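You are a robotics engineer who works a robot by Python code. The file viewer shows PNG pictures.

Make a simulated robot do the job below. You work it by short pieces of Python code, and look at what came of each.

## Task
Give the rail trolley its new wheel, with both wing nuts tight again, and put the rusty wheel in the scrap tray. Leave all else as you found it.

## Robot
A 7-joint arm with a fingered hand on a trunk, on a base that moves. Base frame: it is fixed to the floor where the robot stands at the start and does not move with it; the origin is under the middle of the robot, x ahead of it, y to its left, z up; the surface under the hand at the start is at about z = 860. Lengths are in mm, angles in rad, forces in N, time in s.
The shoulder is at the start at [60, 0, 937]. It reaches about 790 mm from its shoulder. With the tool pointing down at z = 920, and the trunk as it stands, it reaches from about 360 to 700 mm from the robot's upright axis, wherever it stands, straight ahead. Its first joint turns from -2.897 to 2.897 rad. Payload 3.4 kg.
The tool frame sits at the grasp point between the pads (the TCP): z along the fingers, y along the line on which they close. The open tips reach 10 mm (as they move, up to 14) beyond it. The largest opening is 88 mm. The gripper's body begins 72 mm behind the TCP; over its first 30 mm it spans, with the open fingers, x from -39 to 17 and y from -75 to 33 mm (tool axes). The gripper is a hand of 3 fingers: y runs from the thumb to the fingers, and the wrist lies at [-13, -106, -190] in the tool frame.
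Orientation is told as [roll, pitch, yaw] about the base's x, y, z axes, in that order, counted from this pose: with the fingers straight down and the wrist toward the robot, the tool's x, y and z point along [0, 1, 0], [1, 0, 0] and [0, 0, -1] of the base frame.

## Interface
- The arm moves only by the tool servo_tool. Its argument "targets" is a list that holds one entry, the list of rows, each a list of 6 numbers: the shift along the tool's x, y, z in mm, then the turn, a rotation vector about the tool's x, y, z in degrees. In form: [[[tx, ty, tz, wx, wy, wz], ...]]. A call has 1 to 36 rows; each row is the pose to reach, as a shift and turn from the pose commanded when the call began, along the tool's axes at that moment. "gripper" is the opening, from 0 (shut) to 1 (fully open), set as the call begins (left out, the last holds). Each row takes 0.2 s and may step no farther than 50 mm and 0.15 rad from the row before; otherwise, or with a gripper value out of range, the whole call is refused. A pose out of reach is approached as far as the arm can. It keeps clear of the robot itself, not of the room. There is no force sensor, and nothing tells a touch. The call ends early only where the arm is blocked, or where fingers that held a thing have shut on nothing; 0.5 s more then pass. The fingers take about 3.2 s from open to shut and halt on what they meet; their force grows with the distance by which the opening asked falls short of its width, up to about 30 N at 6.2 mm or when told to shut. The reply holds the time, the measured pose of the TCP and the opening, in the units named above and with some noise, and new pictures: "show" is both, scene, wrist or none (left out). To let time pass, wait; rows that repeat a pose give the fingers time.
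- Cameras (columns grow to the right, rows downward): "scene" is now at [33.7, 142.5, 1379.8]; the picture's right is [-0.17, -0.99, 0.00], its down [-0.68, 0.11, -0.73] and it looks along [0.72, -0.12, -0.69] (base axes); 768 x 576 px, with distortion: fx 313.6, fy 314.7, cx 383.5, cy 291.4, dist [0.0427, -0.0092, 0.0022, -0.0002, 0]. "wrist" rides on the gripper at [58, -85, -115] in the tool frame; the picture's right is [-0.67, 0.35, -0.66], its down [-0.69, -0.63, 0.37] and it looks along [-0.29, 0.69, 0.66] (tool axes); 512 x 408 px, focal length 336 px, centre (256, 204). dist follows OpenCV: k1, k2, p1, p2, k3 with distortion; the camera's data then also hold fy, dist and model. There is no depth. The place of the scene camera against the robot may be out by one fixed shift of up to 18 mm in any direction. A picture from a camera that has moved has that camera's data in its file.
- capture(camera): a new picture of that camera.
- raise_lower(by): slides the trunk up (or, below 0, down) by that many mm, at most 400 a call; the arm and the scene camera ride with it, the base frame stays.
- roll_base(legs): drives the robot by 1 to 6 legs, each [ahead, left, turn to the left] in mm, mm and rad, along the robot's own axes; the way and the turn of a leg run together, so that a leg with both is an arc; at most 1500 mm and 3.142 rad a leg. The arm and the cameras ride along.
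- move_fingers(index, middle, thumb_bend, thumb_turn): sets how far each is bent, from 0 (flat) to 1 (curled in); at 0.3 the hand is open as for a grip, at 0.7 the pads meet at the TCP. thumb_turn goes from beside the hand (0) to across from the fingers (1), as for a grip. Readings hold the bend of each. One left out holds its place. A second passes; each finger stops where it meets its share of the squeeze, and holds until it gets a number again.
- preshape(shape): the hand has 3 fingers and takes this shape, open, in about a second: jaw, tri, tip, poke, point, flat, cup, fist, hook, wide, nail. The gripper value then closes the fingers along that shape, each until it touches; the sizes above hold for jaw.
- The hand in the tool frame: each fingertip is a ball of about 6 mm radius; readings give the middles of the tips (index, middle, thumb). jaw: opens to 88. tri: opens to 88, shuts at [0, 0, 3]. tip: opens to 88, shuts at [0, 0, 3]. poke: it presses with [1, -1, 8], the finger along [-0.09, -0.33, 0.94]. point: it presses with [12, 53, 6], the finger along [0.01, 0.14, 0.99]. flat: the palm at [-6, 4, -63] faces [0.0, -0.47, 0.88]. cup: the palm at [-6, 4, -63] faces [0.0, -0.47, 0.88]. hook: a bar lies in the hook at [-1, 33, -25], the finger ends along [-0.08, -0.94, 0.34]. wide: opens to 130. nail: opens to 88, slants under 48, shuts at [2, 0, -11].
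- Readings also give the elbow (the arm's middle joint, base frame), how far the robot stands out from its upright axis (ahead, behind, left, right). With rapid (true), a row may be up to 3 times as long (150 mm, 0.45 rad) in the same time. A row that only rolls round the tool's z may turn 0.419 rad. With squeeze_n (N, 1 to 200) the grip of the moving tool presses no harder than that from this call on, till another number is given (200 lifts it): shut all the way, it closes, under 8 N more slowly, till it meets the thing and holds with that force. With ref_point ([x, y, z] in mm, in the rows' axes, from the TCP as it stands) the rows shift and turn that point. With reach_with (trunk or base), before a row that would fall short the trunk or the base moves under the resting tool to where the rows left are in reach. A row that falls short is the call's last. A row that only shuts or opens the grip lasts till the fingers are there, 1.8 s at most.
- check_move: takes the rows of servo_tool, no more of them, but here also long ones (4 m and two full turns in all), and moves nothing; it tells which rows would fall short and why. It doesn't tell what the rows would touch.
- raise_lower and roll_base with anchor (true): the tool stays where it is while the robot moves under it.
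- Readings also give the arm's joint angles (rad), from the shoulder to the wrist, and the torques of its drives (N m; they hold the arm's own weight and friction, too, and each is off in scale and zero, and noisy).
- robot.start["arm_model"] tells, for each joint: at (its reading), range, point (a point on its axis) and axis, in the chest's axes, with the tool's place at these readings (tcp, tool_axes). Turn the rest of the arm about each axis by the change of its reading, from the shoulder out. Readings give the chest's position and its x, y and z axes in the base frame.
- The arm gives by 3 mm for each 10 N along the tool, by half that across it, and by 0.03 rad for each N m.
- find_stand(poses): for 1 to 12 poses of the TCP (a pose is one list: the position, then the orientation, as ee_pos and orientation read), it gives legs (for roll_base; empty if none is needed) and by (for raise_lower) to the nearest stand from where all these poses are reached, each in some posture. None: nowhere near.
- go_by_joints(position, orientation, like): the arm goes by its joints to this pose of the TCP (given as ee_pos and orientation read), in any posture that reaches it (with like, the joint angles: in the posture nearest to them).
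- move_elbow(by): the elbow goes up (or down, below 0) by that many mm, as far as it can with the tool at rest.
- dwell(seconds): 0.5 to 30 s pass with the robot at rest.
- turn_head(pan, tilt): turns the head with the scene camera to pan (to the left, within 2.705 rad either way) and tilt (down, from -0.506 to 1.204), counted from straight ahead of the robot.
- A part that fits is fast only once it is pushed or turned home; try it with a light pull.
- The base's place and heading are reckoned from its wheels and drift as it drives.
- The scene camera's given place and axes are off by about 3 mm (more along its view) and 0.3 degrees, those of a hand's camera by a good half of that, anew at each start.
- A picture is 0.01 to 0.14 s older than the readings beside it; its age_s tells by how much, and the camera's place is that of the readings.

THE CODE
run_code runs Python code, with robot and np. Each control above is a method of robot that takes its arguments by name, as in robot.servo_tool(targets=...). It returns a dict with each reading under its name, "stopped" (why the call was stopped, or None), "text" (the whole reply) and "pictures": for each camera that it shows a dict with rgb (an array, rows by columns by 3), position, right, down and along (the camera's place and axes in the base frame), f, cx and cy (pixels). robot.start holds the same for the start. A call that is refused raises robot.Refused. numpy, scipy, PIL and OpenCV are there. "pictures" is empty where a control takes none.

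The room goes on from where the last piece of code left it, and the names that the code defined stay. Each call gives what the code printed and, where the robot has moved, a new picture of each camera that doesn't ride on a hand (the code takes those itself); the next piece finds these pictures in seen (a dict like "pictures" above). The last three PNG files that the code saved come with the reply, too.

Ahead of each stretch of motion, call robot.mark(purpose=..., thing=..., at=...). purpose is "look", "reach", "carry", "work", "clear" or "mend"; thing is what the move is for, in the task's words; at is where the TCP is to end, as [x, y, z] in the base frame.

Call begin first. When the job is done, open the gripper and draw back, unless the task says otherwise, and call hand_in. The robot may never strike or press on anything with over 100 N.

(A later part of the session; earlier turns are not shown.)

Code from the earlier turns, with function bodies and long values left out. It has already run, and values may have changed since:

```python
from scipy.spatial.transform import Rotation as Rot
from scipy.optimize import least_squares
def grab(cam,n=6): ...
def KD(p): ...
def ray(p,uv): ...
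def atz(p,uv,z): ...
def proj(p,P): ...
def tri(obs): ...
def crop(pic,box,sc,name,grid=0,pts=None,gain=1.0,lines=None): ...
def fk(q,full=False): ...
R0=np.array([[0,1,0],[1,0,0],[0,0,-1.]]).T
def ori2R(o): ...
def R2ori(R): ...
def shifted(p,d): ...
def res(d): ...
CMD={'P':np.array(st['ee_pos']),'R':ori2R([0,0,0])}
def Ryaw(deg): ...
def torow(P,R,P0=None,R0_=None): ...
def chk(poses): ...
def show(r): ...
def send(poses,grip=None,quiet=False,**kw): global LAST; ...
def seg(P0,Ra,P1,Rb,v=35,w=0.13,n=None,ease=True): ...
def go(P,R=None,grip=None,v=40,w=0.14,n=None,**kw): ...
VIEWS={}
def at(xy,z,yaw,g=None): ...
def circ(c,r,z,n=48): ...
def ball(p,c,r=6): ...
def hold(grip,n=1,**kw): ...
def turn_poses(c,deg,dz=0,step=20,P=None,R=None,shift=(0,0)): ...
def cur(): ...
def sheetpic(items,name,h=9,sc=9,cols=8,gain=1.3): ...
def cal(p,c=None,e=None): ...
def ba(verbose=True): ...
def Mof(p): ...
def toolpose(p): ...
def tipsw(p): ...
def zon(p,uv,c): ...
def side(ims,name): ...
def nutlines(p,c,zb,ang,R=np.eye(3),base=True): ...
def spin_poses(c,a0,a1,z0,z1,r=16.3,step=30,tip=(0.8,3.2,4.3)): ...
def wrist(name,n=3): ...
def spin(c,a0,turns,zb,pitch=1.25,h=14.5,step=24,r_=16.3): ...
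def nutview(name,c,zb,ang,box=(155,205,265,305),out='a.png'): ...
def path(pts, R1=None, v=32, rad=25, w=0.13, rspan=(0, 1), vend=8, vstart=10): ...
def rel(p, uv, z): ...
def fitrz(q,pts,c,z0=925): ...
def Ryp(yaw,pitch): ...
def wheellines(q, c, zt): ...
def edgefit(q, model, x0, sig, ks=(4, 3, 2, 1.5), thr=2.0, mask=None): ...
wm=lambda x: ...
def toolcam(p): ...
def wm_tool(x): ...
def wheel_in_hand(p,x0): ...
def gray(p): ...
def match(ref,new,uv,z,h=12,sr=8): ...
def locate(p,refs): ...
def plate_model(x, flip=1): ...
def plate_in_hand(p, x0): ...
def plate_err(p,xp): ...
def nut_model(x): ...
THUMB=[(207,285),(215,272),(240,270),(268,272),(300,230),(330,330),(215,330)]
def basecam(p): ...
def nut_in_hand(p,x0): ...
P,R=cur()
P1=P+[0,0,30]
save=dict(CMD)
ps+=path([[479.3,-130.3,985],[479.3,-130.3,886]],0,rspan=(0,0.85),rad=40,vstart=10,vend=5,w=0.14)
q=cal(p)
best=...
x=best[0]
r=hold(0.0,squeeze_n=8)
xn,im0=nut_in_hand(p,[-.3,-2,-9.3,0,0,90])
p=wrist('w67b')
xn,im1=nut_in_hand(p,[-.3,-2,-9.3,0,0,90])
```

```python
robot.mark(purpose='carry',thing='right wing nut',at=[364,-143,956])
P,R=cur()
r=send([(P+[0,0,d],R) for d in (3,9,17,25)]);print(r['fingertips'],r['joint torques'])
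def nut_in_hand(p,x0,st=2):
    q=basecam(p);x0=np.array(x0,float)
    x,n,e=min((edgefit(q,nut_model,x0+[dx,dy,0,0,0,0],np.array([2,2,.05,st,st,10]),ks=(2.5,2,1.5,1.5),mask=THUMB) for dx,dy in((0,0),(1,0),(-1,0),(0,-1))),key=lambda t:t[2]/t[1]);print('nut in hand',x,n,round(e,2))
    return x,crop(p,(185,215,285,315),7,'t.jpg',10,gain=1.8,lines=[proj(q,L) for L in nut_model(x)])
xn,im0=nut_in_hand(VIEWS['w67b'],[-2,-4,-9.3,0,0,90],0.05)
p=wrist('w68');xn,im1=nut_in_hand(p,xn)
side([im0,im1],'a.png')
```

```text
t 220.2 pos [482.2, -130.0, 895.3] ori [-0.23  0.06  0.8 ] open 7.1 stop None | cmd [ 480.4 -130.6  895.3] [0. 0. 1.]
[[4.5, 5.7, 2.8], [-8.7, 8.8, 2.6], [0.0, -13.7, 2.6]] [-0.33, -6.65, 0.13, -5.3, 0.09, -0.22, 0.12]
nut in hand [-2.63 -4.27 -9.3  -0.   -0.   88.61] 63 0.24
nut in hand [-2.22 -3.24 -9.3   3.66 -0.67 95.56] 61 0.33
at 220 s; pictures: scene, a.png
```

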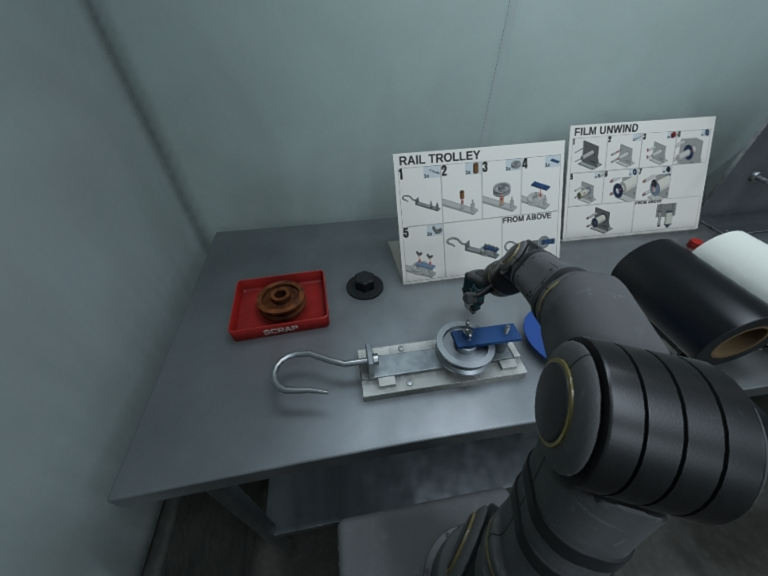

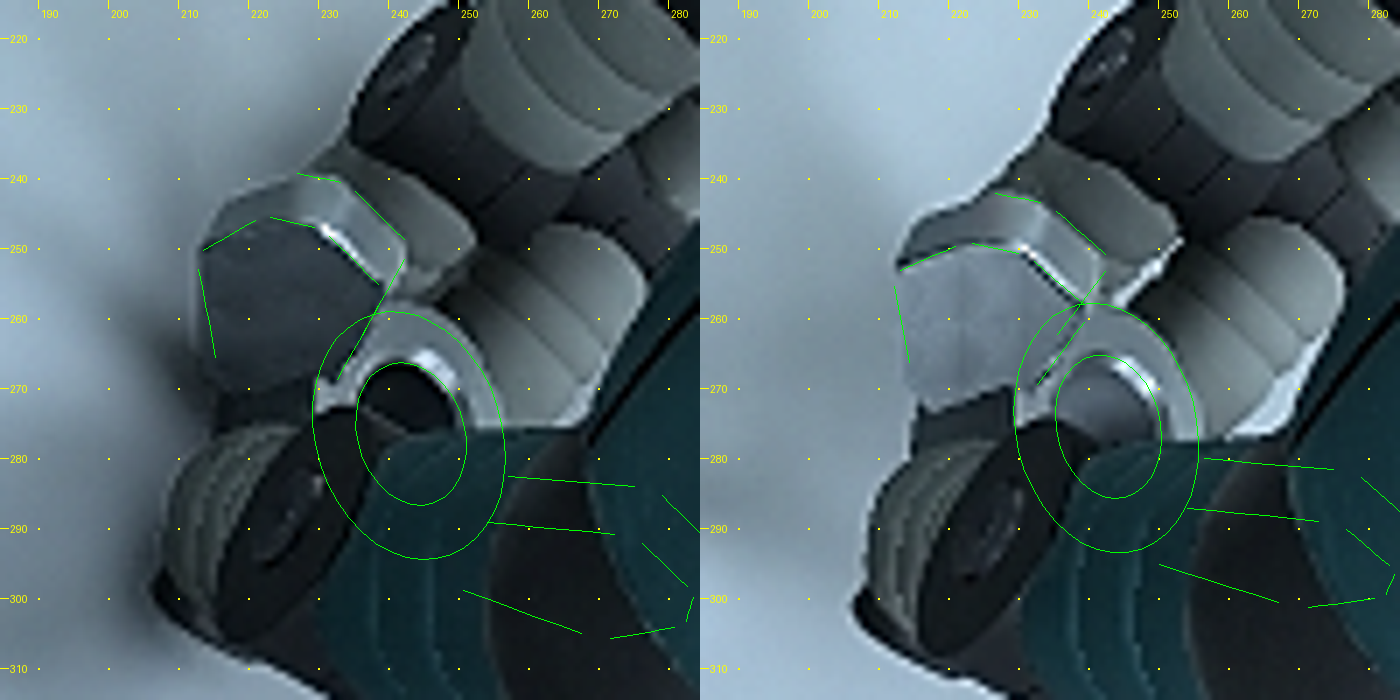

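```python
P,R=cur()
r=send(path([P+[0,0,65],[445,-138,990],[366.8,-141,990],[366.8,-141,973]],0,rad=30,v=30,vstart=10,vend=4));print(r['fingertips'],r['joint torques'])
p=wrist('w69');xn,im1=nut_in_hand(p,np.r_[xn[:2],-9.3,0,0,xn[5]])
ref12=cal(VIEWS['w12']);b12=np.r_[edgefit(ref12,lambda x:[circ(x,3.0,957.7,24)],atz(ref12,(223.8,274.3),957.7)[:2],np.array([3,3.]),ks=(1.5,1.5))[0],957.7]
F12=[(tuple(proj(ref12,X)[0]),X[2]) for X in ([324.3,-162.5,889],[324.2,-133.3,889],[343,-165,888.5],[343,-134,888.5],[600.6,-7.3,865.7],[603,-100,868])]
q,Pt,Rt=locate(p,[(ref12,F12)])
Qn=Rot.from_rotvec(np.radians([xn[3],xn[4],0])).as_matrix()
print('bottom',Pt+Rt@R0@xn[:3]-b12,'top',Pt+Rt@R0@(xn[:3]+Qn@[0,0,10])-b12,Pt-b12)
im2=crop(p,(165,215,265,315),7,'t.jpg',10,gain=1.5,lines=[proj(q,circ(b12,4,z)) for z in(941.8,950,955)])
side([im1,im2],'a.png');crop(p,(0,0,512,408),2.5,'b.png',40,gain=1.2)
```

```text
t 222.5 pos [367.7, -140.4, 973.6] ori [-0.23 -0.11  0.17] open 7.5 stop None | cmd [ 366.8 -141.   973. ] [0. 0. 0.]
[[4.5, 6.3, 3.6], [-10.3, 9.0, 3.6], [1.2, -11.4, 2.8]] [-0.21, -2.37, -0.4, -4.92, 0.24, -0.25, 0.08]
nut in hand [-0.98 -3.27 -9.3   2.91 -8.85 88.43] 52 0.4
locate 5 [-0.47  0.77  0.34  0.01  0.03  0.11] res px 0.350172069307888
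bottom [2.55 1.61 7.08] top [ 0.98  1.14 16.95] [ 3.48  4.92 16.37]
at 223 s; pictures: scene, a.png, b.png
```

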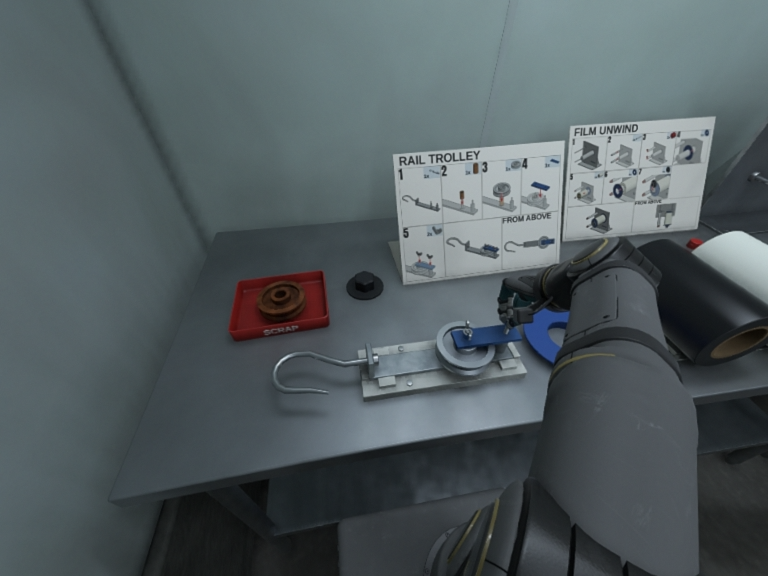

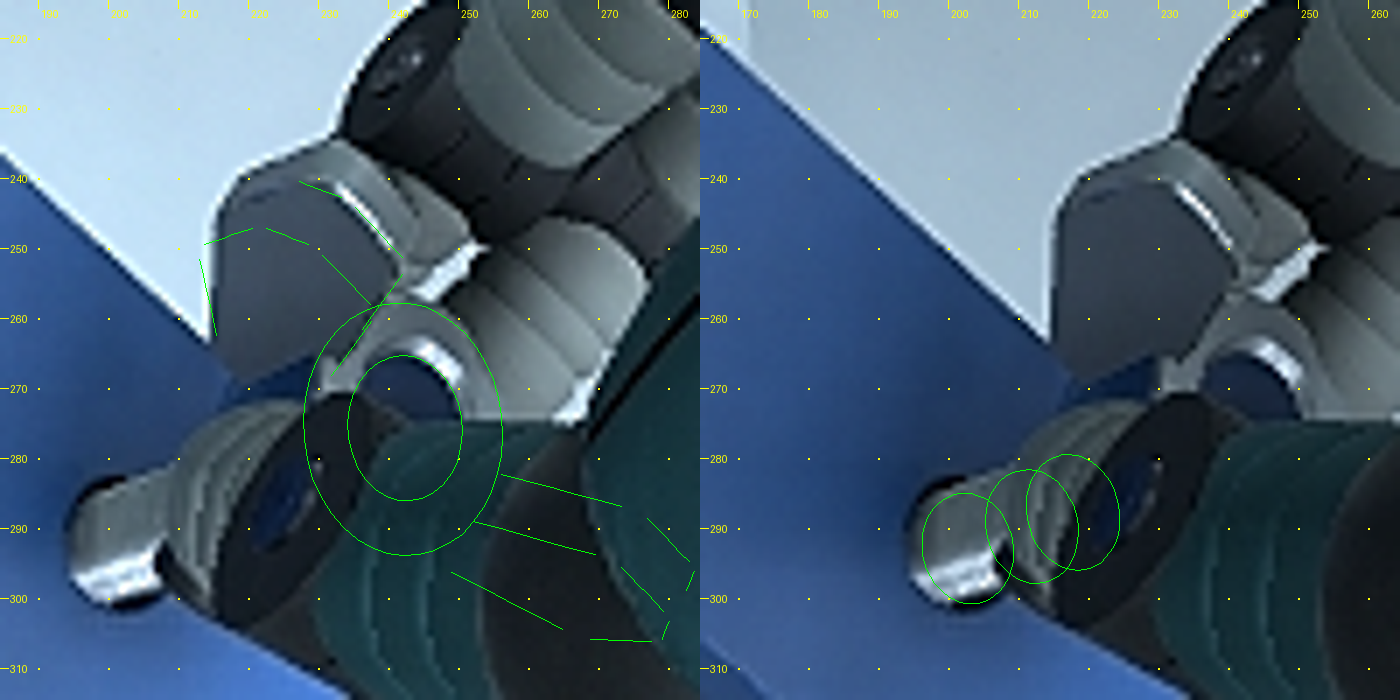

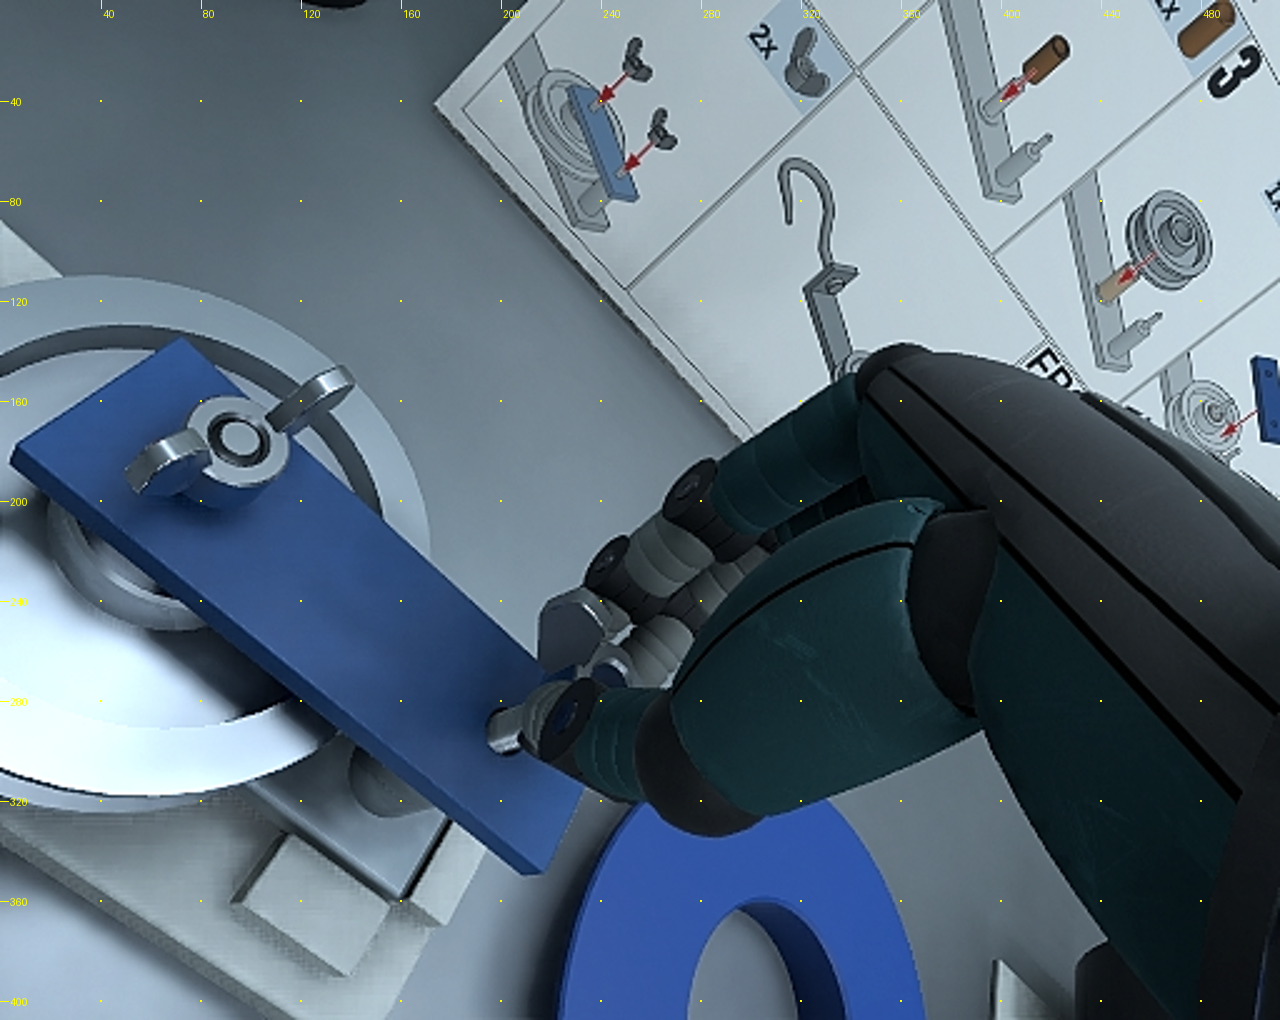

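```python
p=wrist('w69b');qb=basecam(p);res_=[]
for a in (72,78,84):
  for dx,dy in((-2,-4),(-2.8,-4.3),(-1.5,-3.5)):
    res_.append(edgefit(qb,nut_model,[dx,dy,-9.3,0,0,a],np.array([2,2,.05,2,2,10]),ks=(2.5,2,1.5,1.5),mask=THUMB));print(res_[-1])
xn=min(res_,key=lambda t:t[2]/t[1])[0]
crop(p,(185,215,285,315),8,'a.png',10,gain=1.8,lines=[proj(qb,L) for L in nut_model(xn)])
q,Pt,Rt=locate(p,[(ref12,F12)]);print('bottom',Pt+Rt@R0@xn[:3]-b12)
```

```text
(array([-2.41, -2.81, -9.3 ,  3.93,  2.62, 72.68]), 51, 0.32037379690727535)
(array([-3.07, -3.39, -9.3 ,  2.51,  7.98, 74.97]), 50, 0.44499214798932685)
(array([-1.79, -2.82, -9.3 ,  4.25,  0.65, 72.75]), 58, 0.36431464576038075)
(array([-2.13, -3.71, -9.3 ,  1.25,  0.75, 82.37]), 66, 0.43904071636816244)
(array([-2.13, -3.62, -9.3 ,  1.44,  0.47, 82.19]), 65, 0.42382983897495835)
(array([-2.13, -3.87, -9.3 ,  0.74,  0.68, 81.89]), 63, 0.3987071158941302)
(array([-2.08, -3.44, -9.3 ,  1.89,  0.73, 83.03]), 66, 0.4141507550194871)
(array([-2.25, -3.91, -9.3 ,  0.59,  1.37, 82.16]), 62, 0.3855433730565947)
(array([-2.18, -3.72, -9.3 ,  1.23,  1.05, 82.53]), 65, 0.3749427504449741)
locate 5 [-0.47  0.77  0.35  0.01  0.03  0.11] res px 0.3522227909348601
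bottom [1.35 1.16 7.08]
at 223 s; pictures: a.png
```

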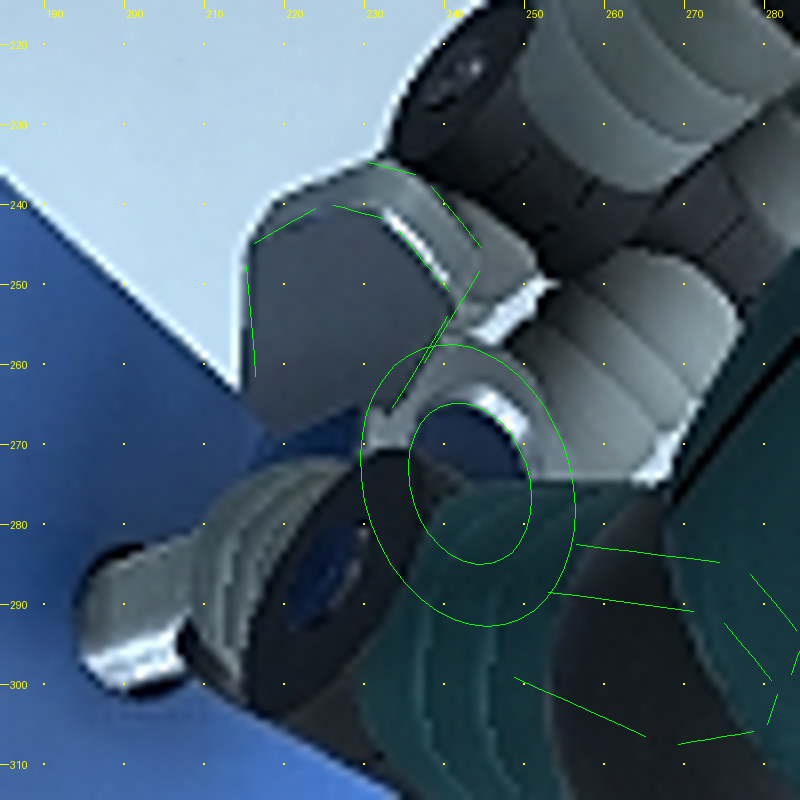

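```python
P=CMD['P']+[-1.3,-1.0,0];R=CMD['R']
r=send([(P+[0,0,-d],R) for d in (1.5,3.5,5.5,7.5,10,13)]);print(r['fingertips'],r['joint torques'])
p=wrist('w70');xn2,im1=nut_in_hand(p,xn)
q,Pt,Rt=locate(p,[(ref12,F12)]);print(Pt-b12)
im2=crop(p,(185,215,285,315),7,'t.jpg',10,gain=1.7,lines=[proj(q,circ(b12,4,941.8))])
side([im1,im2],'a.png')
```

```text
t 224.2 pos [367.5, -142.5, 963.4] ori [-0.34 -0.17  0.11] open 7.6 stop None | cmd [ 365.5 -142.   960. ] [0. 0. 0.]
[[5.9, 4.1, 2.5], [-10.2, 8.3, 2.9], [-0.2, -13.1, 2.1]] [-0.47, 0.13, 0.14, -1.7, -0.3, 0.2, 0.0]
nut in hand [-3.57 -5.84 -9.3  -1.1   1.64 75.19] 36 0.34
locate 6 [ 0.07  0.78 -0.97 -0.01  0.   -0.04] res px 1.060032139910362
[1.95 1.99 6.16]
at 224 s; pictures: scene, a.png
```

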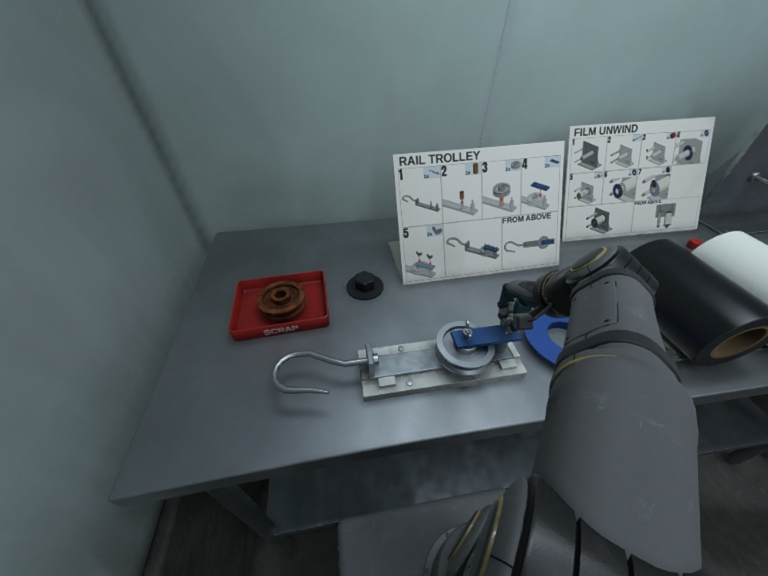

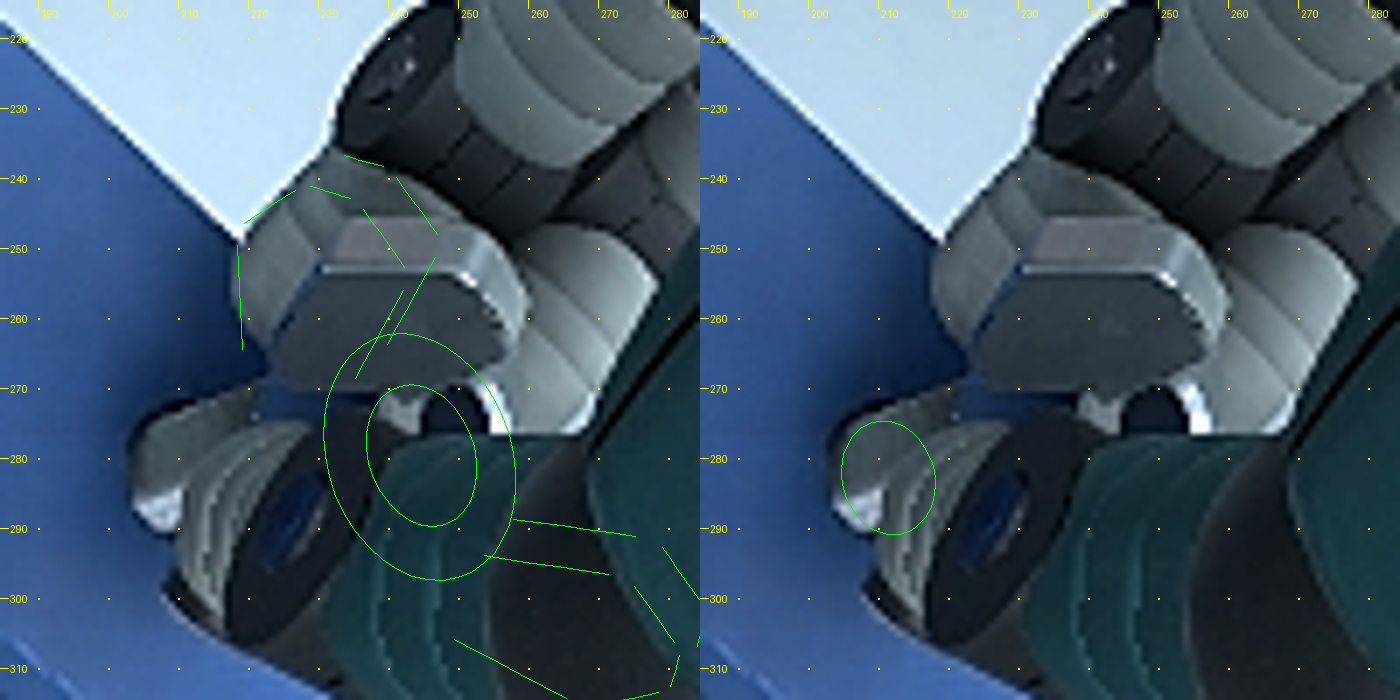

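```python
def nutpts(x,pts):
    Q=Rot.from_rotvec(np.radians([x[3],x[4],0])).as_matrix()@Rot.from_euler('z',x[5],degrees=True).as_matrix();return np.array(pts)@Q.T+x[:3]
# wing outline, measured from an upright view
q60=cal(VIEWS['w66']);x66=np.array([479.08,-132.08,863.49,0,0,90.88])
def onwing(q,x,uv,th):
    Q=Rot.from_euler('z',x[5],degrees=True).as_matrix();o,d=ray(q,uv);o=Q.T@(o-x[:3]);d=Q.T@d;return o+d*(th-o[1])/d[1]
for uv in [(198.5,271),(194,265),(193.3,251),(208.5,247.5),(217,256.5)]: print(uv,onwing(q60,x66,uv,1.9))
crop(p,(205,230,275,295),14,'a.png',5,gain=2)
```

```text
(198.5, 271) [8.47 1.9  1.83]
(194, 265) [12.59  1.9   3.34]
(193.3, 251) [19.48  1.9  12.11]
(208.5, 247.5) [17.65  1.9  22.11]
(217, 256.5) [11.69  1.9  21.29]
at 224 s; pictures: a.png
```

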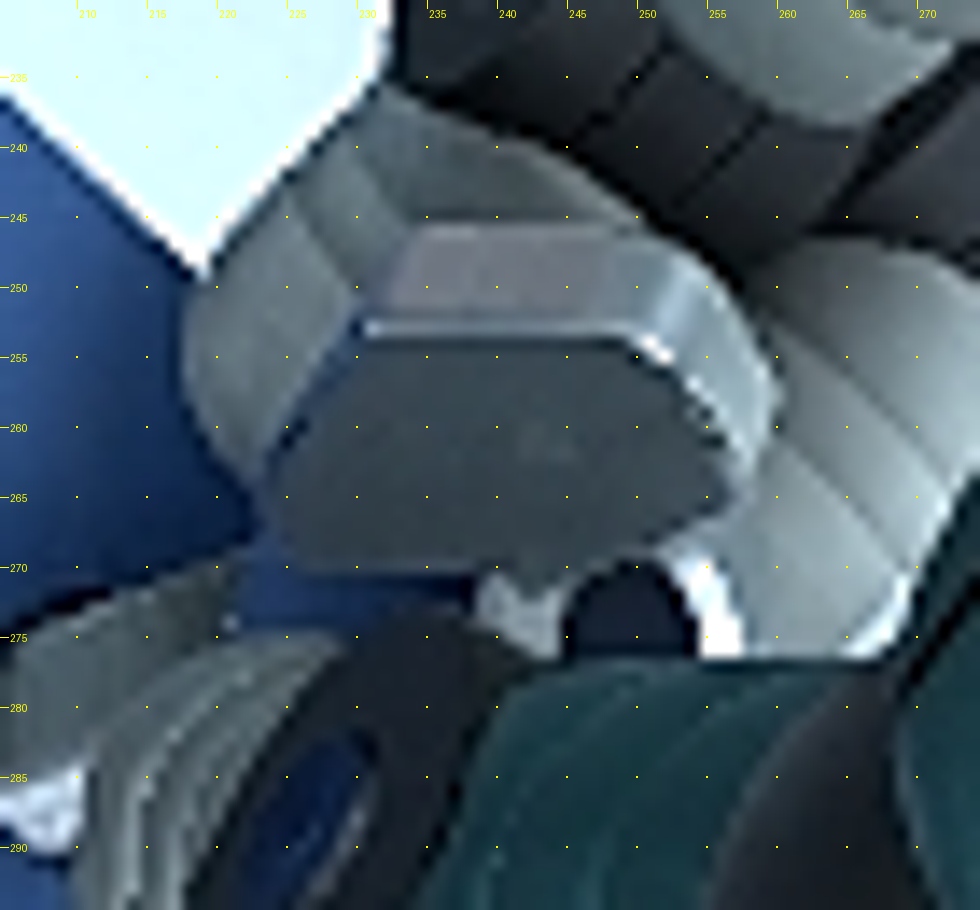

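```python
WING=np.array([(6.5,10),(11.7,21.2),(17.5,21.6),(19.4,19.3),(19.4,12),(12.5,3.3),(8.4,1.9)])
M3=[(19.4,1.9,12),(19.4,-1.9,12),(18.5,1.9,20.6),(18.5,-1.9,20.6),(11.7,1.9,21.2),(12.5,1.9,3.3),(8.4,1.9,1.9),(0,0,10),(7.8,1.9,10)]
U2=np.array([(230.3,253),(234,245.7),(249.5,253.5),(252.5,247),(257.3,264.5),(223,264),(227,270),(251,278.5),(238,270.5)])
qb=basecam(p)
for z0 in (-9,-8,-7):
    f=least_squares(lambda x:np.r_[(proj(qb,nutpts(x,M3))-U2).ravel(),(x[2]-z0)/0.3],[-2,-3,-8,20,0,90],loss='soft_l1');print(f.x,np.abs(f.fun).max(),'bottom-stud',Pt+Rt@R0@f.x[:3]-b12)
xt=f.x
crop(p,(195,225,285,305),10,'a.png',10,gain=2,lines=[proj(qb,L) for L in nut_model(xt)]+[proj(qb,nutpts(xt,circ((0,0),8,0)))])
```

```text
[-0.53 -4.83 -8.97 17.81 -1.45 91.86] 2.3929390706183824 bottom-stud [ 1.48 -2.89 -2.79]
[-1.15 -4.38 -7.98 17.71 -1.73 92.06] 2.44090310264761 bottom-stud [ 0.85 -2.43 -1.8 ]
[-1.77 -3.92 -6.99 17.63 -1.99 92.26] 2.48440652408496 bottom-stud [ 0.22 -1.97 -0.82]
at 224 s; pictures: a.png
```

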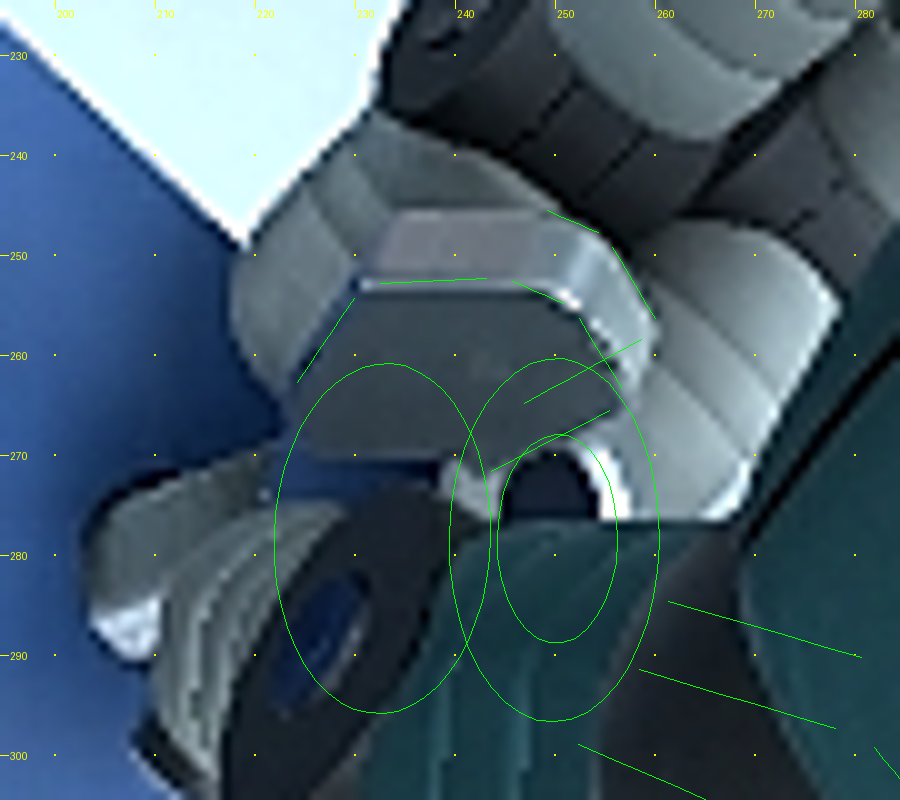

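```python
robot.mark(purpose='mend',thing='right wing nut',at=[366,-139,960])
P,R=cur();nb=np.array([-1.8,-3.9,-7.2])
# stud top in commanded coordinates, from the last two sightings
studC=np.array([363.5,-144.4,956.7])
Qr=Rot.from_euler('x',-17,degrees=True).as_matrix();R1=Qr@R
P1=studC+[0,0,6]-Qr@nb
ps=[(P+[0,0,5],R),(P+[0,0.5,10],R)]+seg(P+[0,0.5,10],R,P1,R1,n=4,ease=False)
r=send(ps);print(r['fingertips'],r['joint torques'])
p=wrist('w71');qb=basecam(p)
x,n,e=edgefit(qb,nut_model,np.r_[nb,xt[3:]],np.array([2,2,.05,5,3,10]),ks=(3,2,1.5,1.5),mask=THUMB);print(x,n,e)
q,Pt,Rt=locate(p,[(ref12,F12)]);print('bottom',Pt+Rt@R0@x[:3]-b12)
side([crop(p,(195,225,285,315),8,'t.jpg',10,gain=2),crop(p,(195,225,285,315),8,'t.jpg',10,gain=2,lines=[proj(qb,L) for L in nut_model(x)]+[proj(q,circ(b12,4,z)) for z in(941.8,955)])],'a.png')
```

```text
t 226.0 pos [365.5, -138.8, 967.4] ori [-17.13  -0.17  -0.11] open 8.2 stop None | cmd [ 365.3  -138.57  968.45] [-17.   0.   0.]
[[5.2, 4.4, 3.3], [-8.9, 8.4, 3.3], [-0.6, -11.4, 1.8]] [0.27, -1.5, -0.91, -5.61, 0.08, -0.43, 0.1]
[-2.79 -4.22 -7.2  13.25 -0.55 90.13] 51 0.24277870494182408
locate 5 [0.52 1.97 0.89 0.01 0.05 0.27] res px 0.8677145970570734
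bottom [-1.78  0.38  6.68]
at 226 s; pictures: scene, a.png
```

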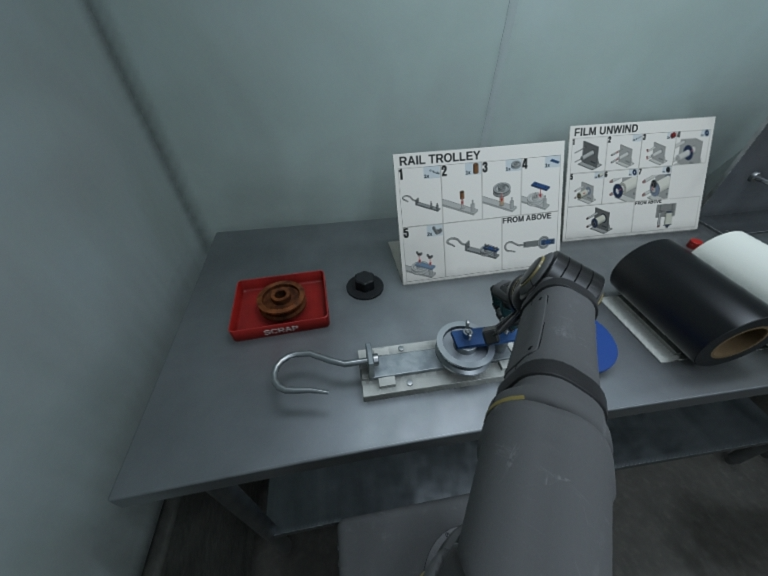

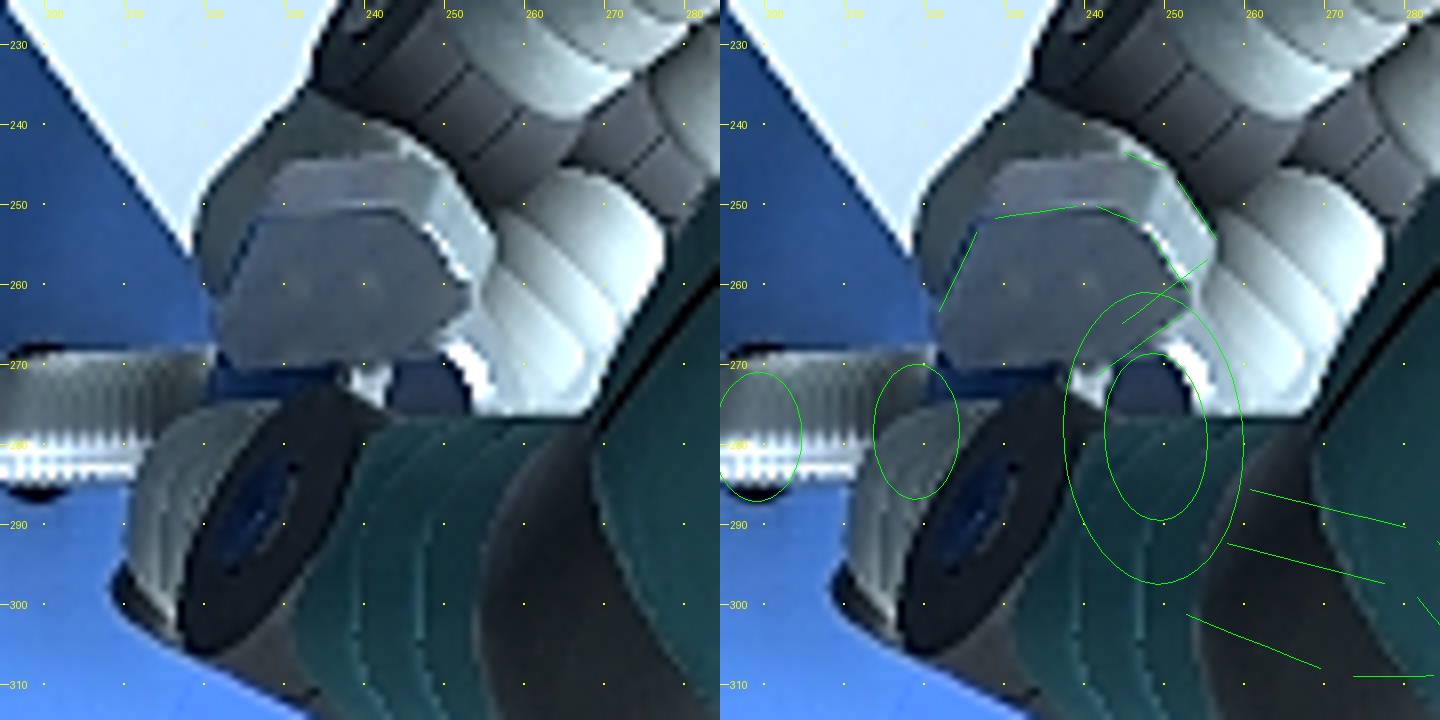

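```python
def stud_fit(q,c0):
    def m(x):
        d=np.array([x[0],x[1]])-q['position'][:2];d/=np.linalg.norm(d);nn=np.array([-d[1],d[0]]);zs=np.linspace(943,953,10)
        L=[np.stack([x[0]+sg*4*nn[0]+0*zs,x[1]+sg*4*nn[1]+0*zs,zs],1) for sg in(1,-1)]
        return L
    return edgefit(q,m,c0[:2],np.array([1.5,1.5]),ks=(3,2,1.5),mask=[(207,290),(213,277),(225,272),(240,270),(330,330),(215,330)])[0],m
def state(name,x):
    p=wrist(name);qb=basecam(p)
    x,n,e=edgefit(qb,nut_model,x,np.array([2,2,.05,5,3,10]),ks=(3,2,1.5,1.5),mask=THUMB);print('nut',x,n,e)
    q,Pt,Rt=locate(p,[(ref12,F12)]);sc,m=stud_fit(q,b12+[0.3,0.7,0]);sc=np.r_[sc,957.7]
    err=Pt+Rt@R0@x[:3]-sc;axn=Rt@R0@Rot.from_rotvec(np.radians([x[3],x[4],0])).as_matrix()[:,2]
    print('stud-b12',sc-b12,'bottom-stud',err,'lean',np.degrees(axn[:2]))
    side([crop(p,(185,225,285,315),8,'t.jpg',10,gain=2),crop(p,(185,225,285,315),8,'t.jpg',10,gain=2,lines=[proj(qb,L) for L in nut_model(x)]+[proj(q,L) for L in m(sc)]+[proj(q,circ(sc,5,941.8))])],'a.png')
    return x,err
x,err=state('w71b',x)
P,R=cur();B=P+R@R0@x[:3]
R1=ori2R(np.radians([-13.5,0,0]));B1=B-err*[1,1,0]+[0,0,-(err[2]-2)];P1=B1-R1@R0@x[:3]
r=send(seg(P,R,P1,R1,n=3,ease=False));print(r['fingertips'],r['joint torques'])
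x,err=state('w72',x)
```

```text
nut [-3.14 -4.11 -7.2  13.62 -0.01 89.74] 46 0.27883958581396234
locate 5 [0.52 1.97 0.88 0.01 0.05 0.27] res px 0.8669640966921293
stud-b12 [1.39 0.04 0.  ] bottom-stud [-3.52  0.44  6.64] lean [-0.02  3.48]
t 227.6 pos [369.5, -140.1, 964.5] ori [-13.46  -0.34  -0.06] open 8.3 stop None | cmd [ 368.82 -139.37  964.16] [-13.5   0.    0. ]
[[4.9, 3.2, 3.2], [-8.9, 8.4, 3.3], [-0.6, -11.4, 1.8]] [-0.64, -0.83, -0.45, -4.27, 0.23, -0.22, 0.1]
nut [-1.46 -4.58 -7.2  11.77 -3.58 88.9 ] 57 0.25532283704230563
locate 5 [ 0.28  1.18  0.32 -0.   -0.01 -0.06] res px 0.9849351569284295
stud-b12 [0.17 0.72 0.  ] bottom-stud [ 3.55 -1.17  1.24] lean [-3.89  1.77]
at 228 s; pictures: scene, a.png
```

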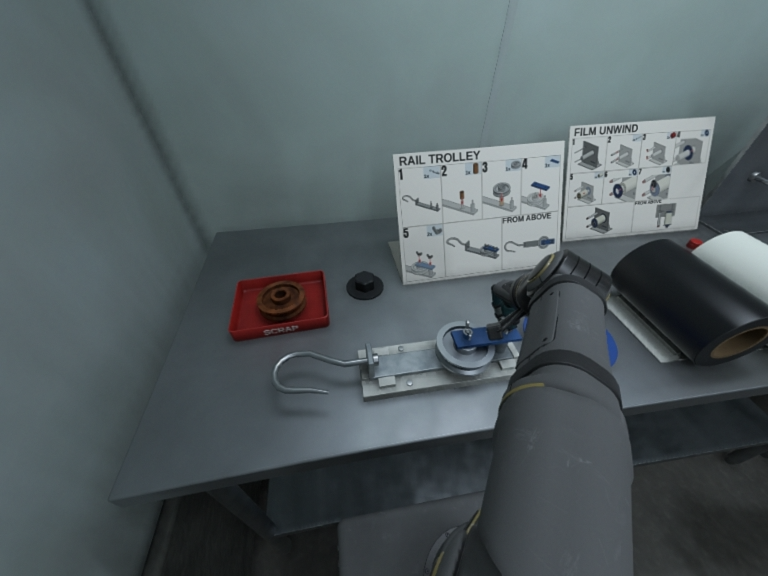

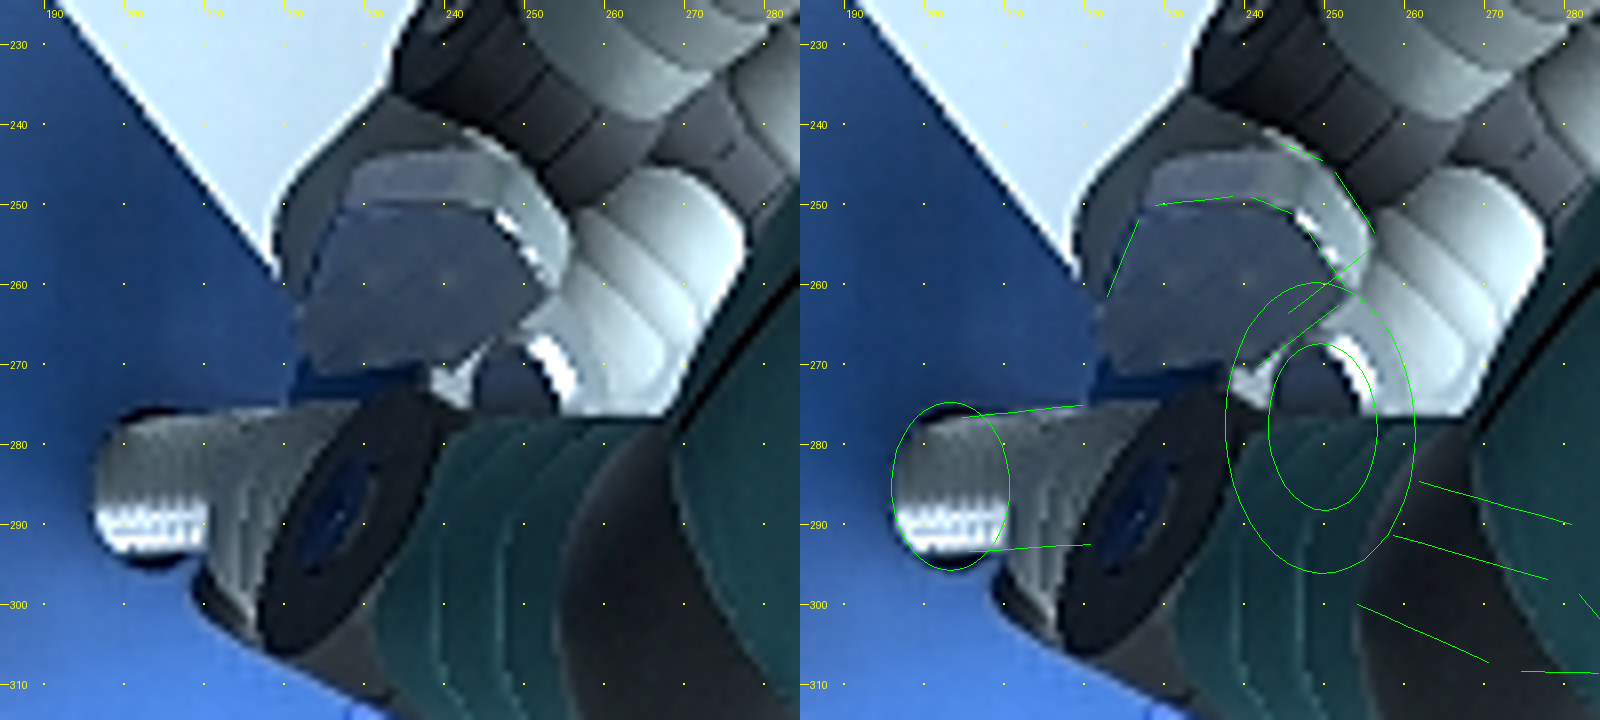

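```python
P,R=cur()
r=send([(P+[-1,0.5,1.2],R),(P+[-3.1,1.4,1.2],R)]);print(r['fingertips'],r['joint torques'])
x,err=state('w73',np.r_[x[:2]+[0.3,-0.3],-7.8,x[3],-1,x[5]])
```

```text
t 228.3 pos [366.5, -138.8, 963.3] ori [-13.46  -0.34  -0.06] open 8.3 stop None | cmd [ 365.72 -137.97  965.36] [-13.5   0.    0. ]
[[4.9, 3.2, 3.2], [-8.9, 8.4, 3.3], [-0.6, -11.4, 1.8]] [-0.49, -1.93, -1.21, -4.9, 0.26, -0.26, 0.04]
nut [-2.09 -4.73 -7.8  12.33 -1.44 89.57] 49 0.37757402086548203
locate 5 [-0.19 -1.59 -1.2  -0.03  0.01 -0.49] res px 0.9382997655567067
stud-b12 [-0.06  0.35  0.  ] bottom-stud [ 0.94 -0.53 -0.07] lean [-1.79  1.18]
at 228 s; pictures: scene, a.png
```

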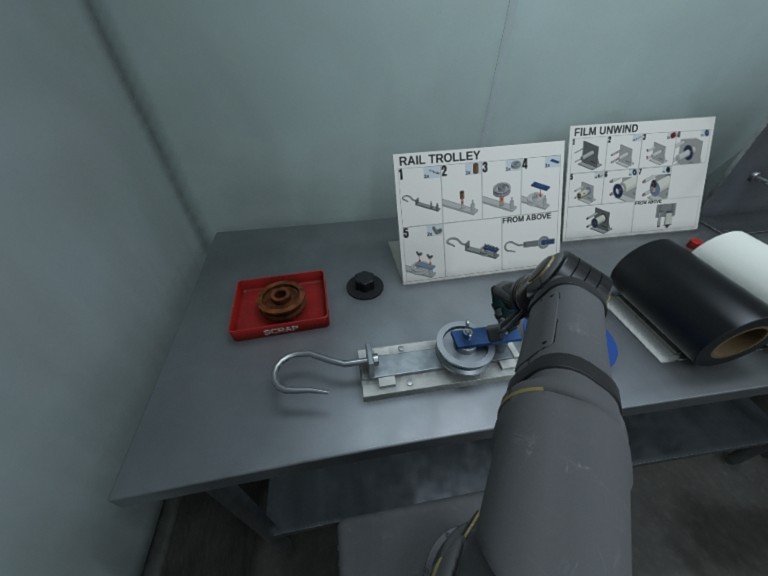

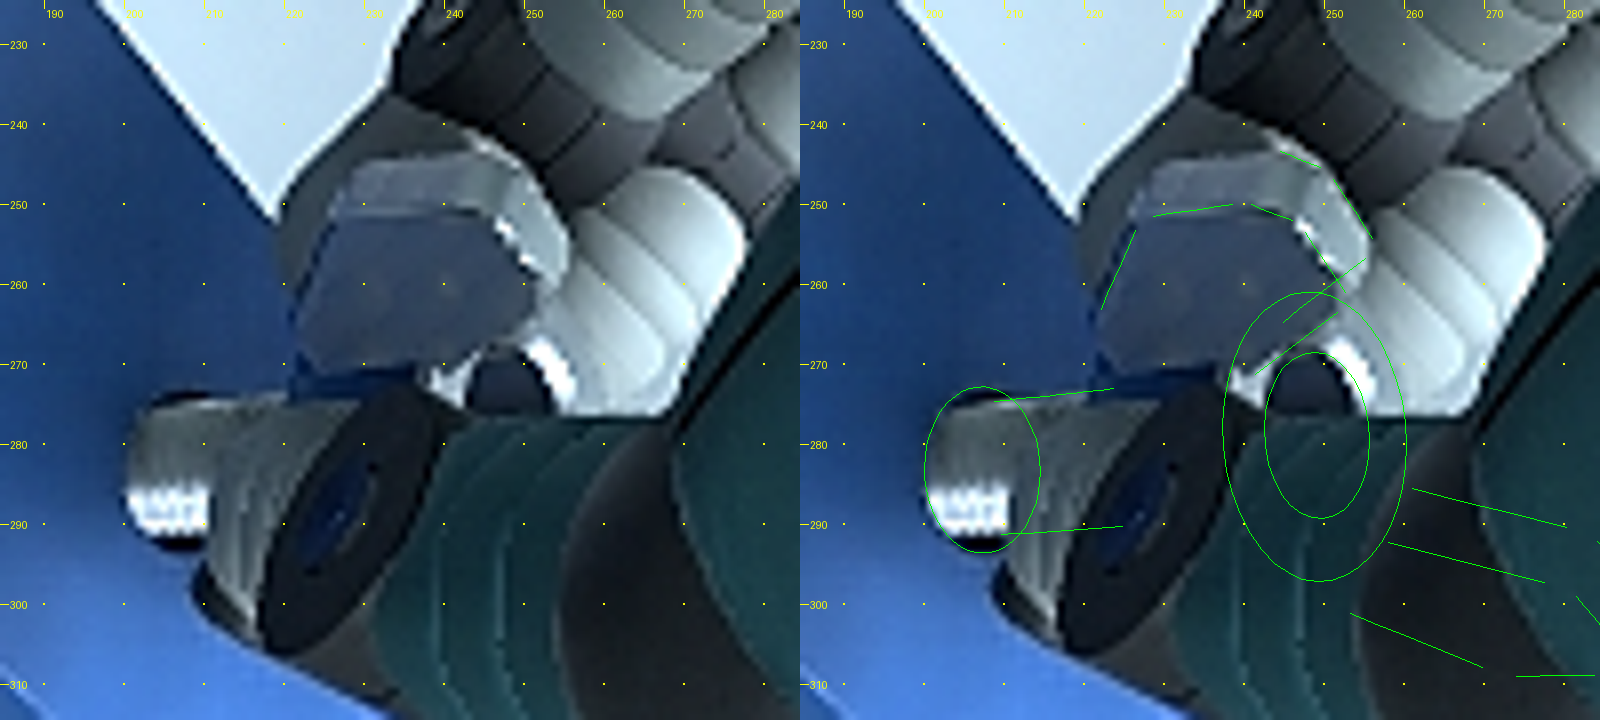

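```python
P,R=cur()
r=send([(P+[-0.7,0.5,-1],R),(P+[-0.7,0.5,-2.5],R),(P+[-0.7,0.5,-4.5],R)]);print(r['fingertips'],r['joint torques'])
x,err=state('w74',x)
```

```text
t 229.6 pos [366.6, -138.1, 959.7] ori [-13.46   0.06  -0.11] open 8.2 stop None | cmd [ 365.02 -137.47  960.86] [-13.5   0.    0. ]
[[4.9, 5.2, 1.8], [-8.7, 9.8, 2.5], [1.5, -11.9, 2.6]] [-0.11, -1.09, -0.6, -5.13, 0.19, -0.07, 0.13]
nut [  0.03  -3.26  -7.8   13.34 -12.58  80.08] 53 0.31254132501902787
locate 5 [-0.54  1.27  2.16  0.06  0.03  1.08] res px 0.7867637045017375
stud-b12 [0.54 0.95 0.  ] bottom-stud [ 0.41  2.84 -2.19] lean [-12.32  -0.43]
at 230 s; pictures: scene, a.png
```

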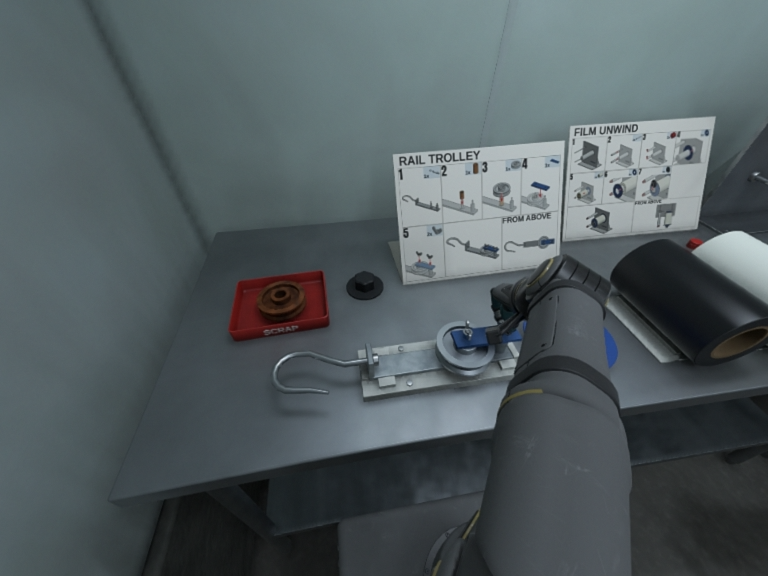

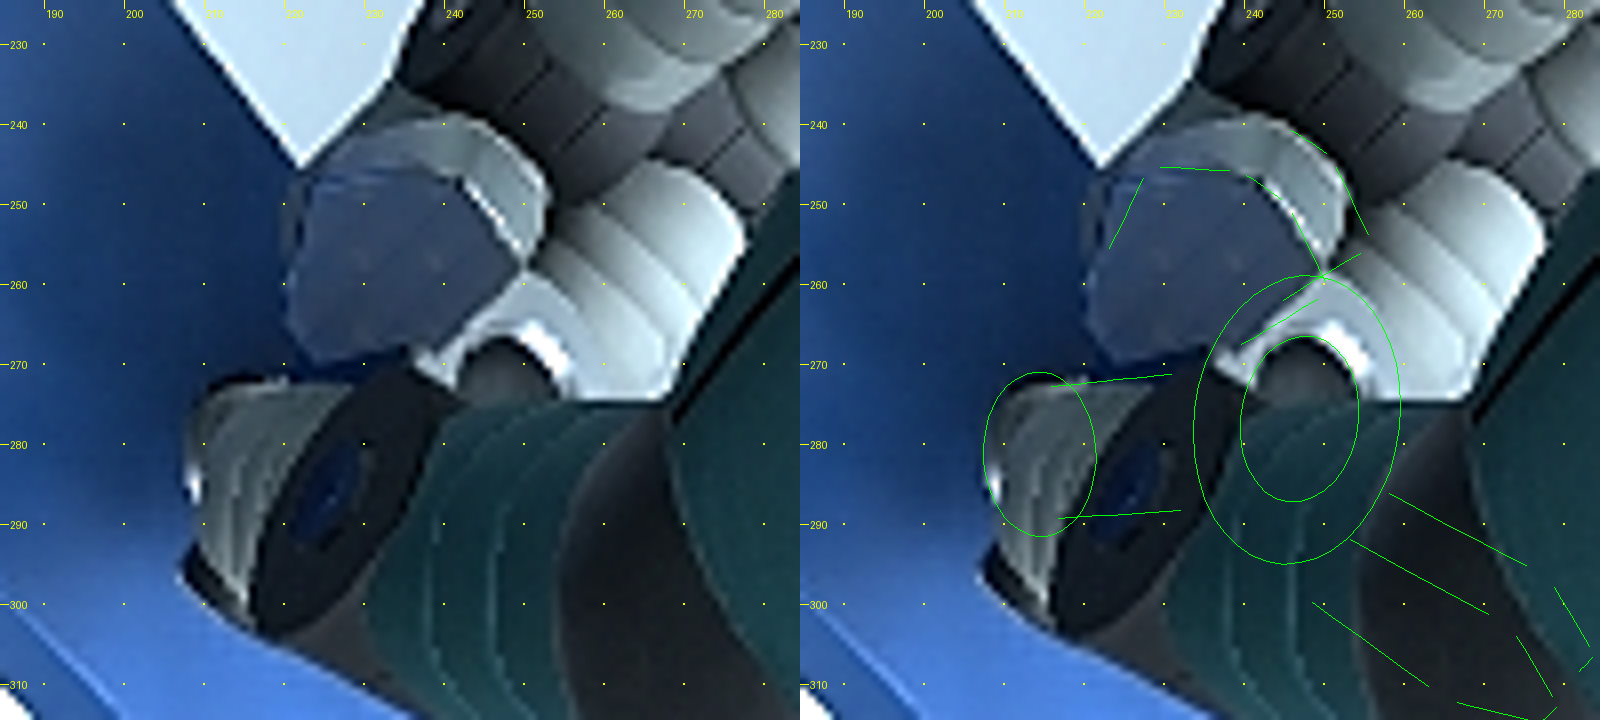

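```python
P,R=cur();nb=np.array([-2,-5.0,-3]);B=P+R@R0@nb
R1=ori2R(np.radians([-9,0,0]));P1=B+[0,0,-6.5]-R1@R0@nb
r=send(seg(P,R,P1,R1,n=4,ease=False));print(r['fingertips'],r['joint torques'])
x,err=state('w75',np.array([-2,-4.5,-8,8,0,86]))
```

```text
t 230.9 pos [366.5, -137.7, 954.0] ori [-9.22  0.    0.  ] open 8.1 stop None | cmd [ 365.02 -137.62  954.79] [-9.  0.  0.]
[[4.9, 5.2, 1.8], [-8.7, 9.8, 2.5], [0.2, -12.1, 1.9]] [-1.11, -1.54, -0.45, -4.91, 0.55, -0.09, 0.09]
nut [ -0.33  -3.76  -8.    11.16 -12.92  76.77] 46 0.3281892151237553
locate 5 [-0.45  0.76  0.38  0.01  0.12  0.44] res px 0.5588286748213704
stud-b12 [0.7  1.16 0.  ] bottom-stud [ 0.58  0.65 -9.68] lean [-12.54  -2.14]
at 231 s; pictures: scene, a.png
```

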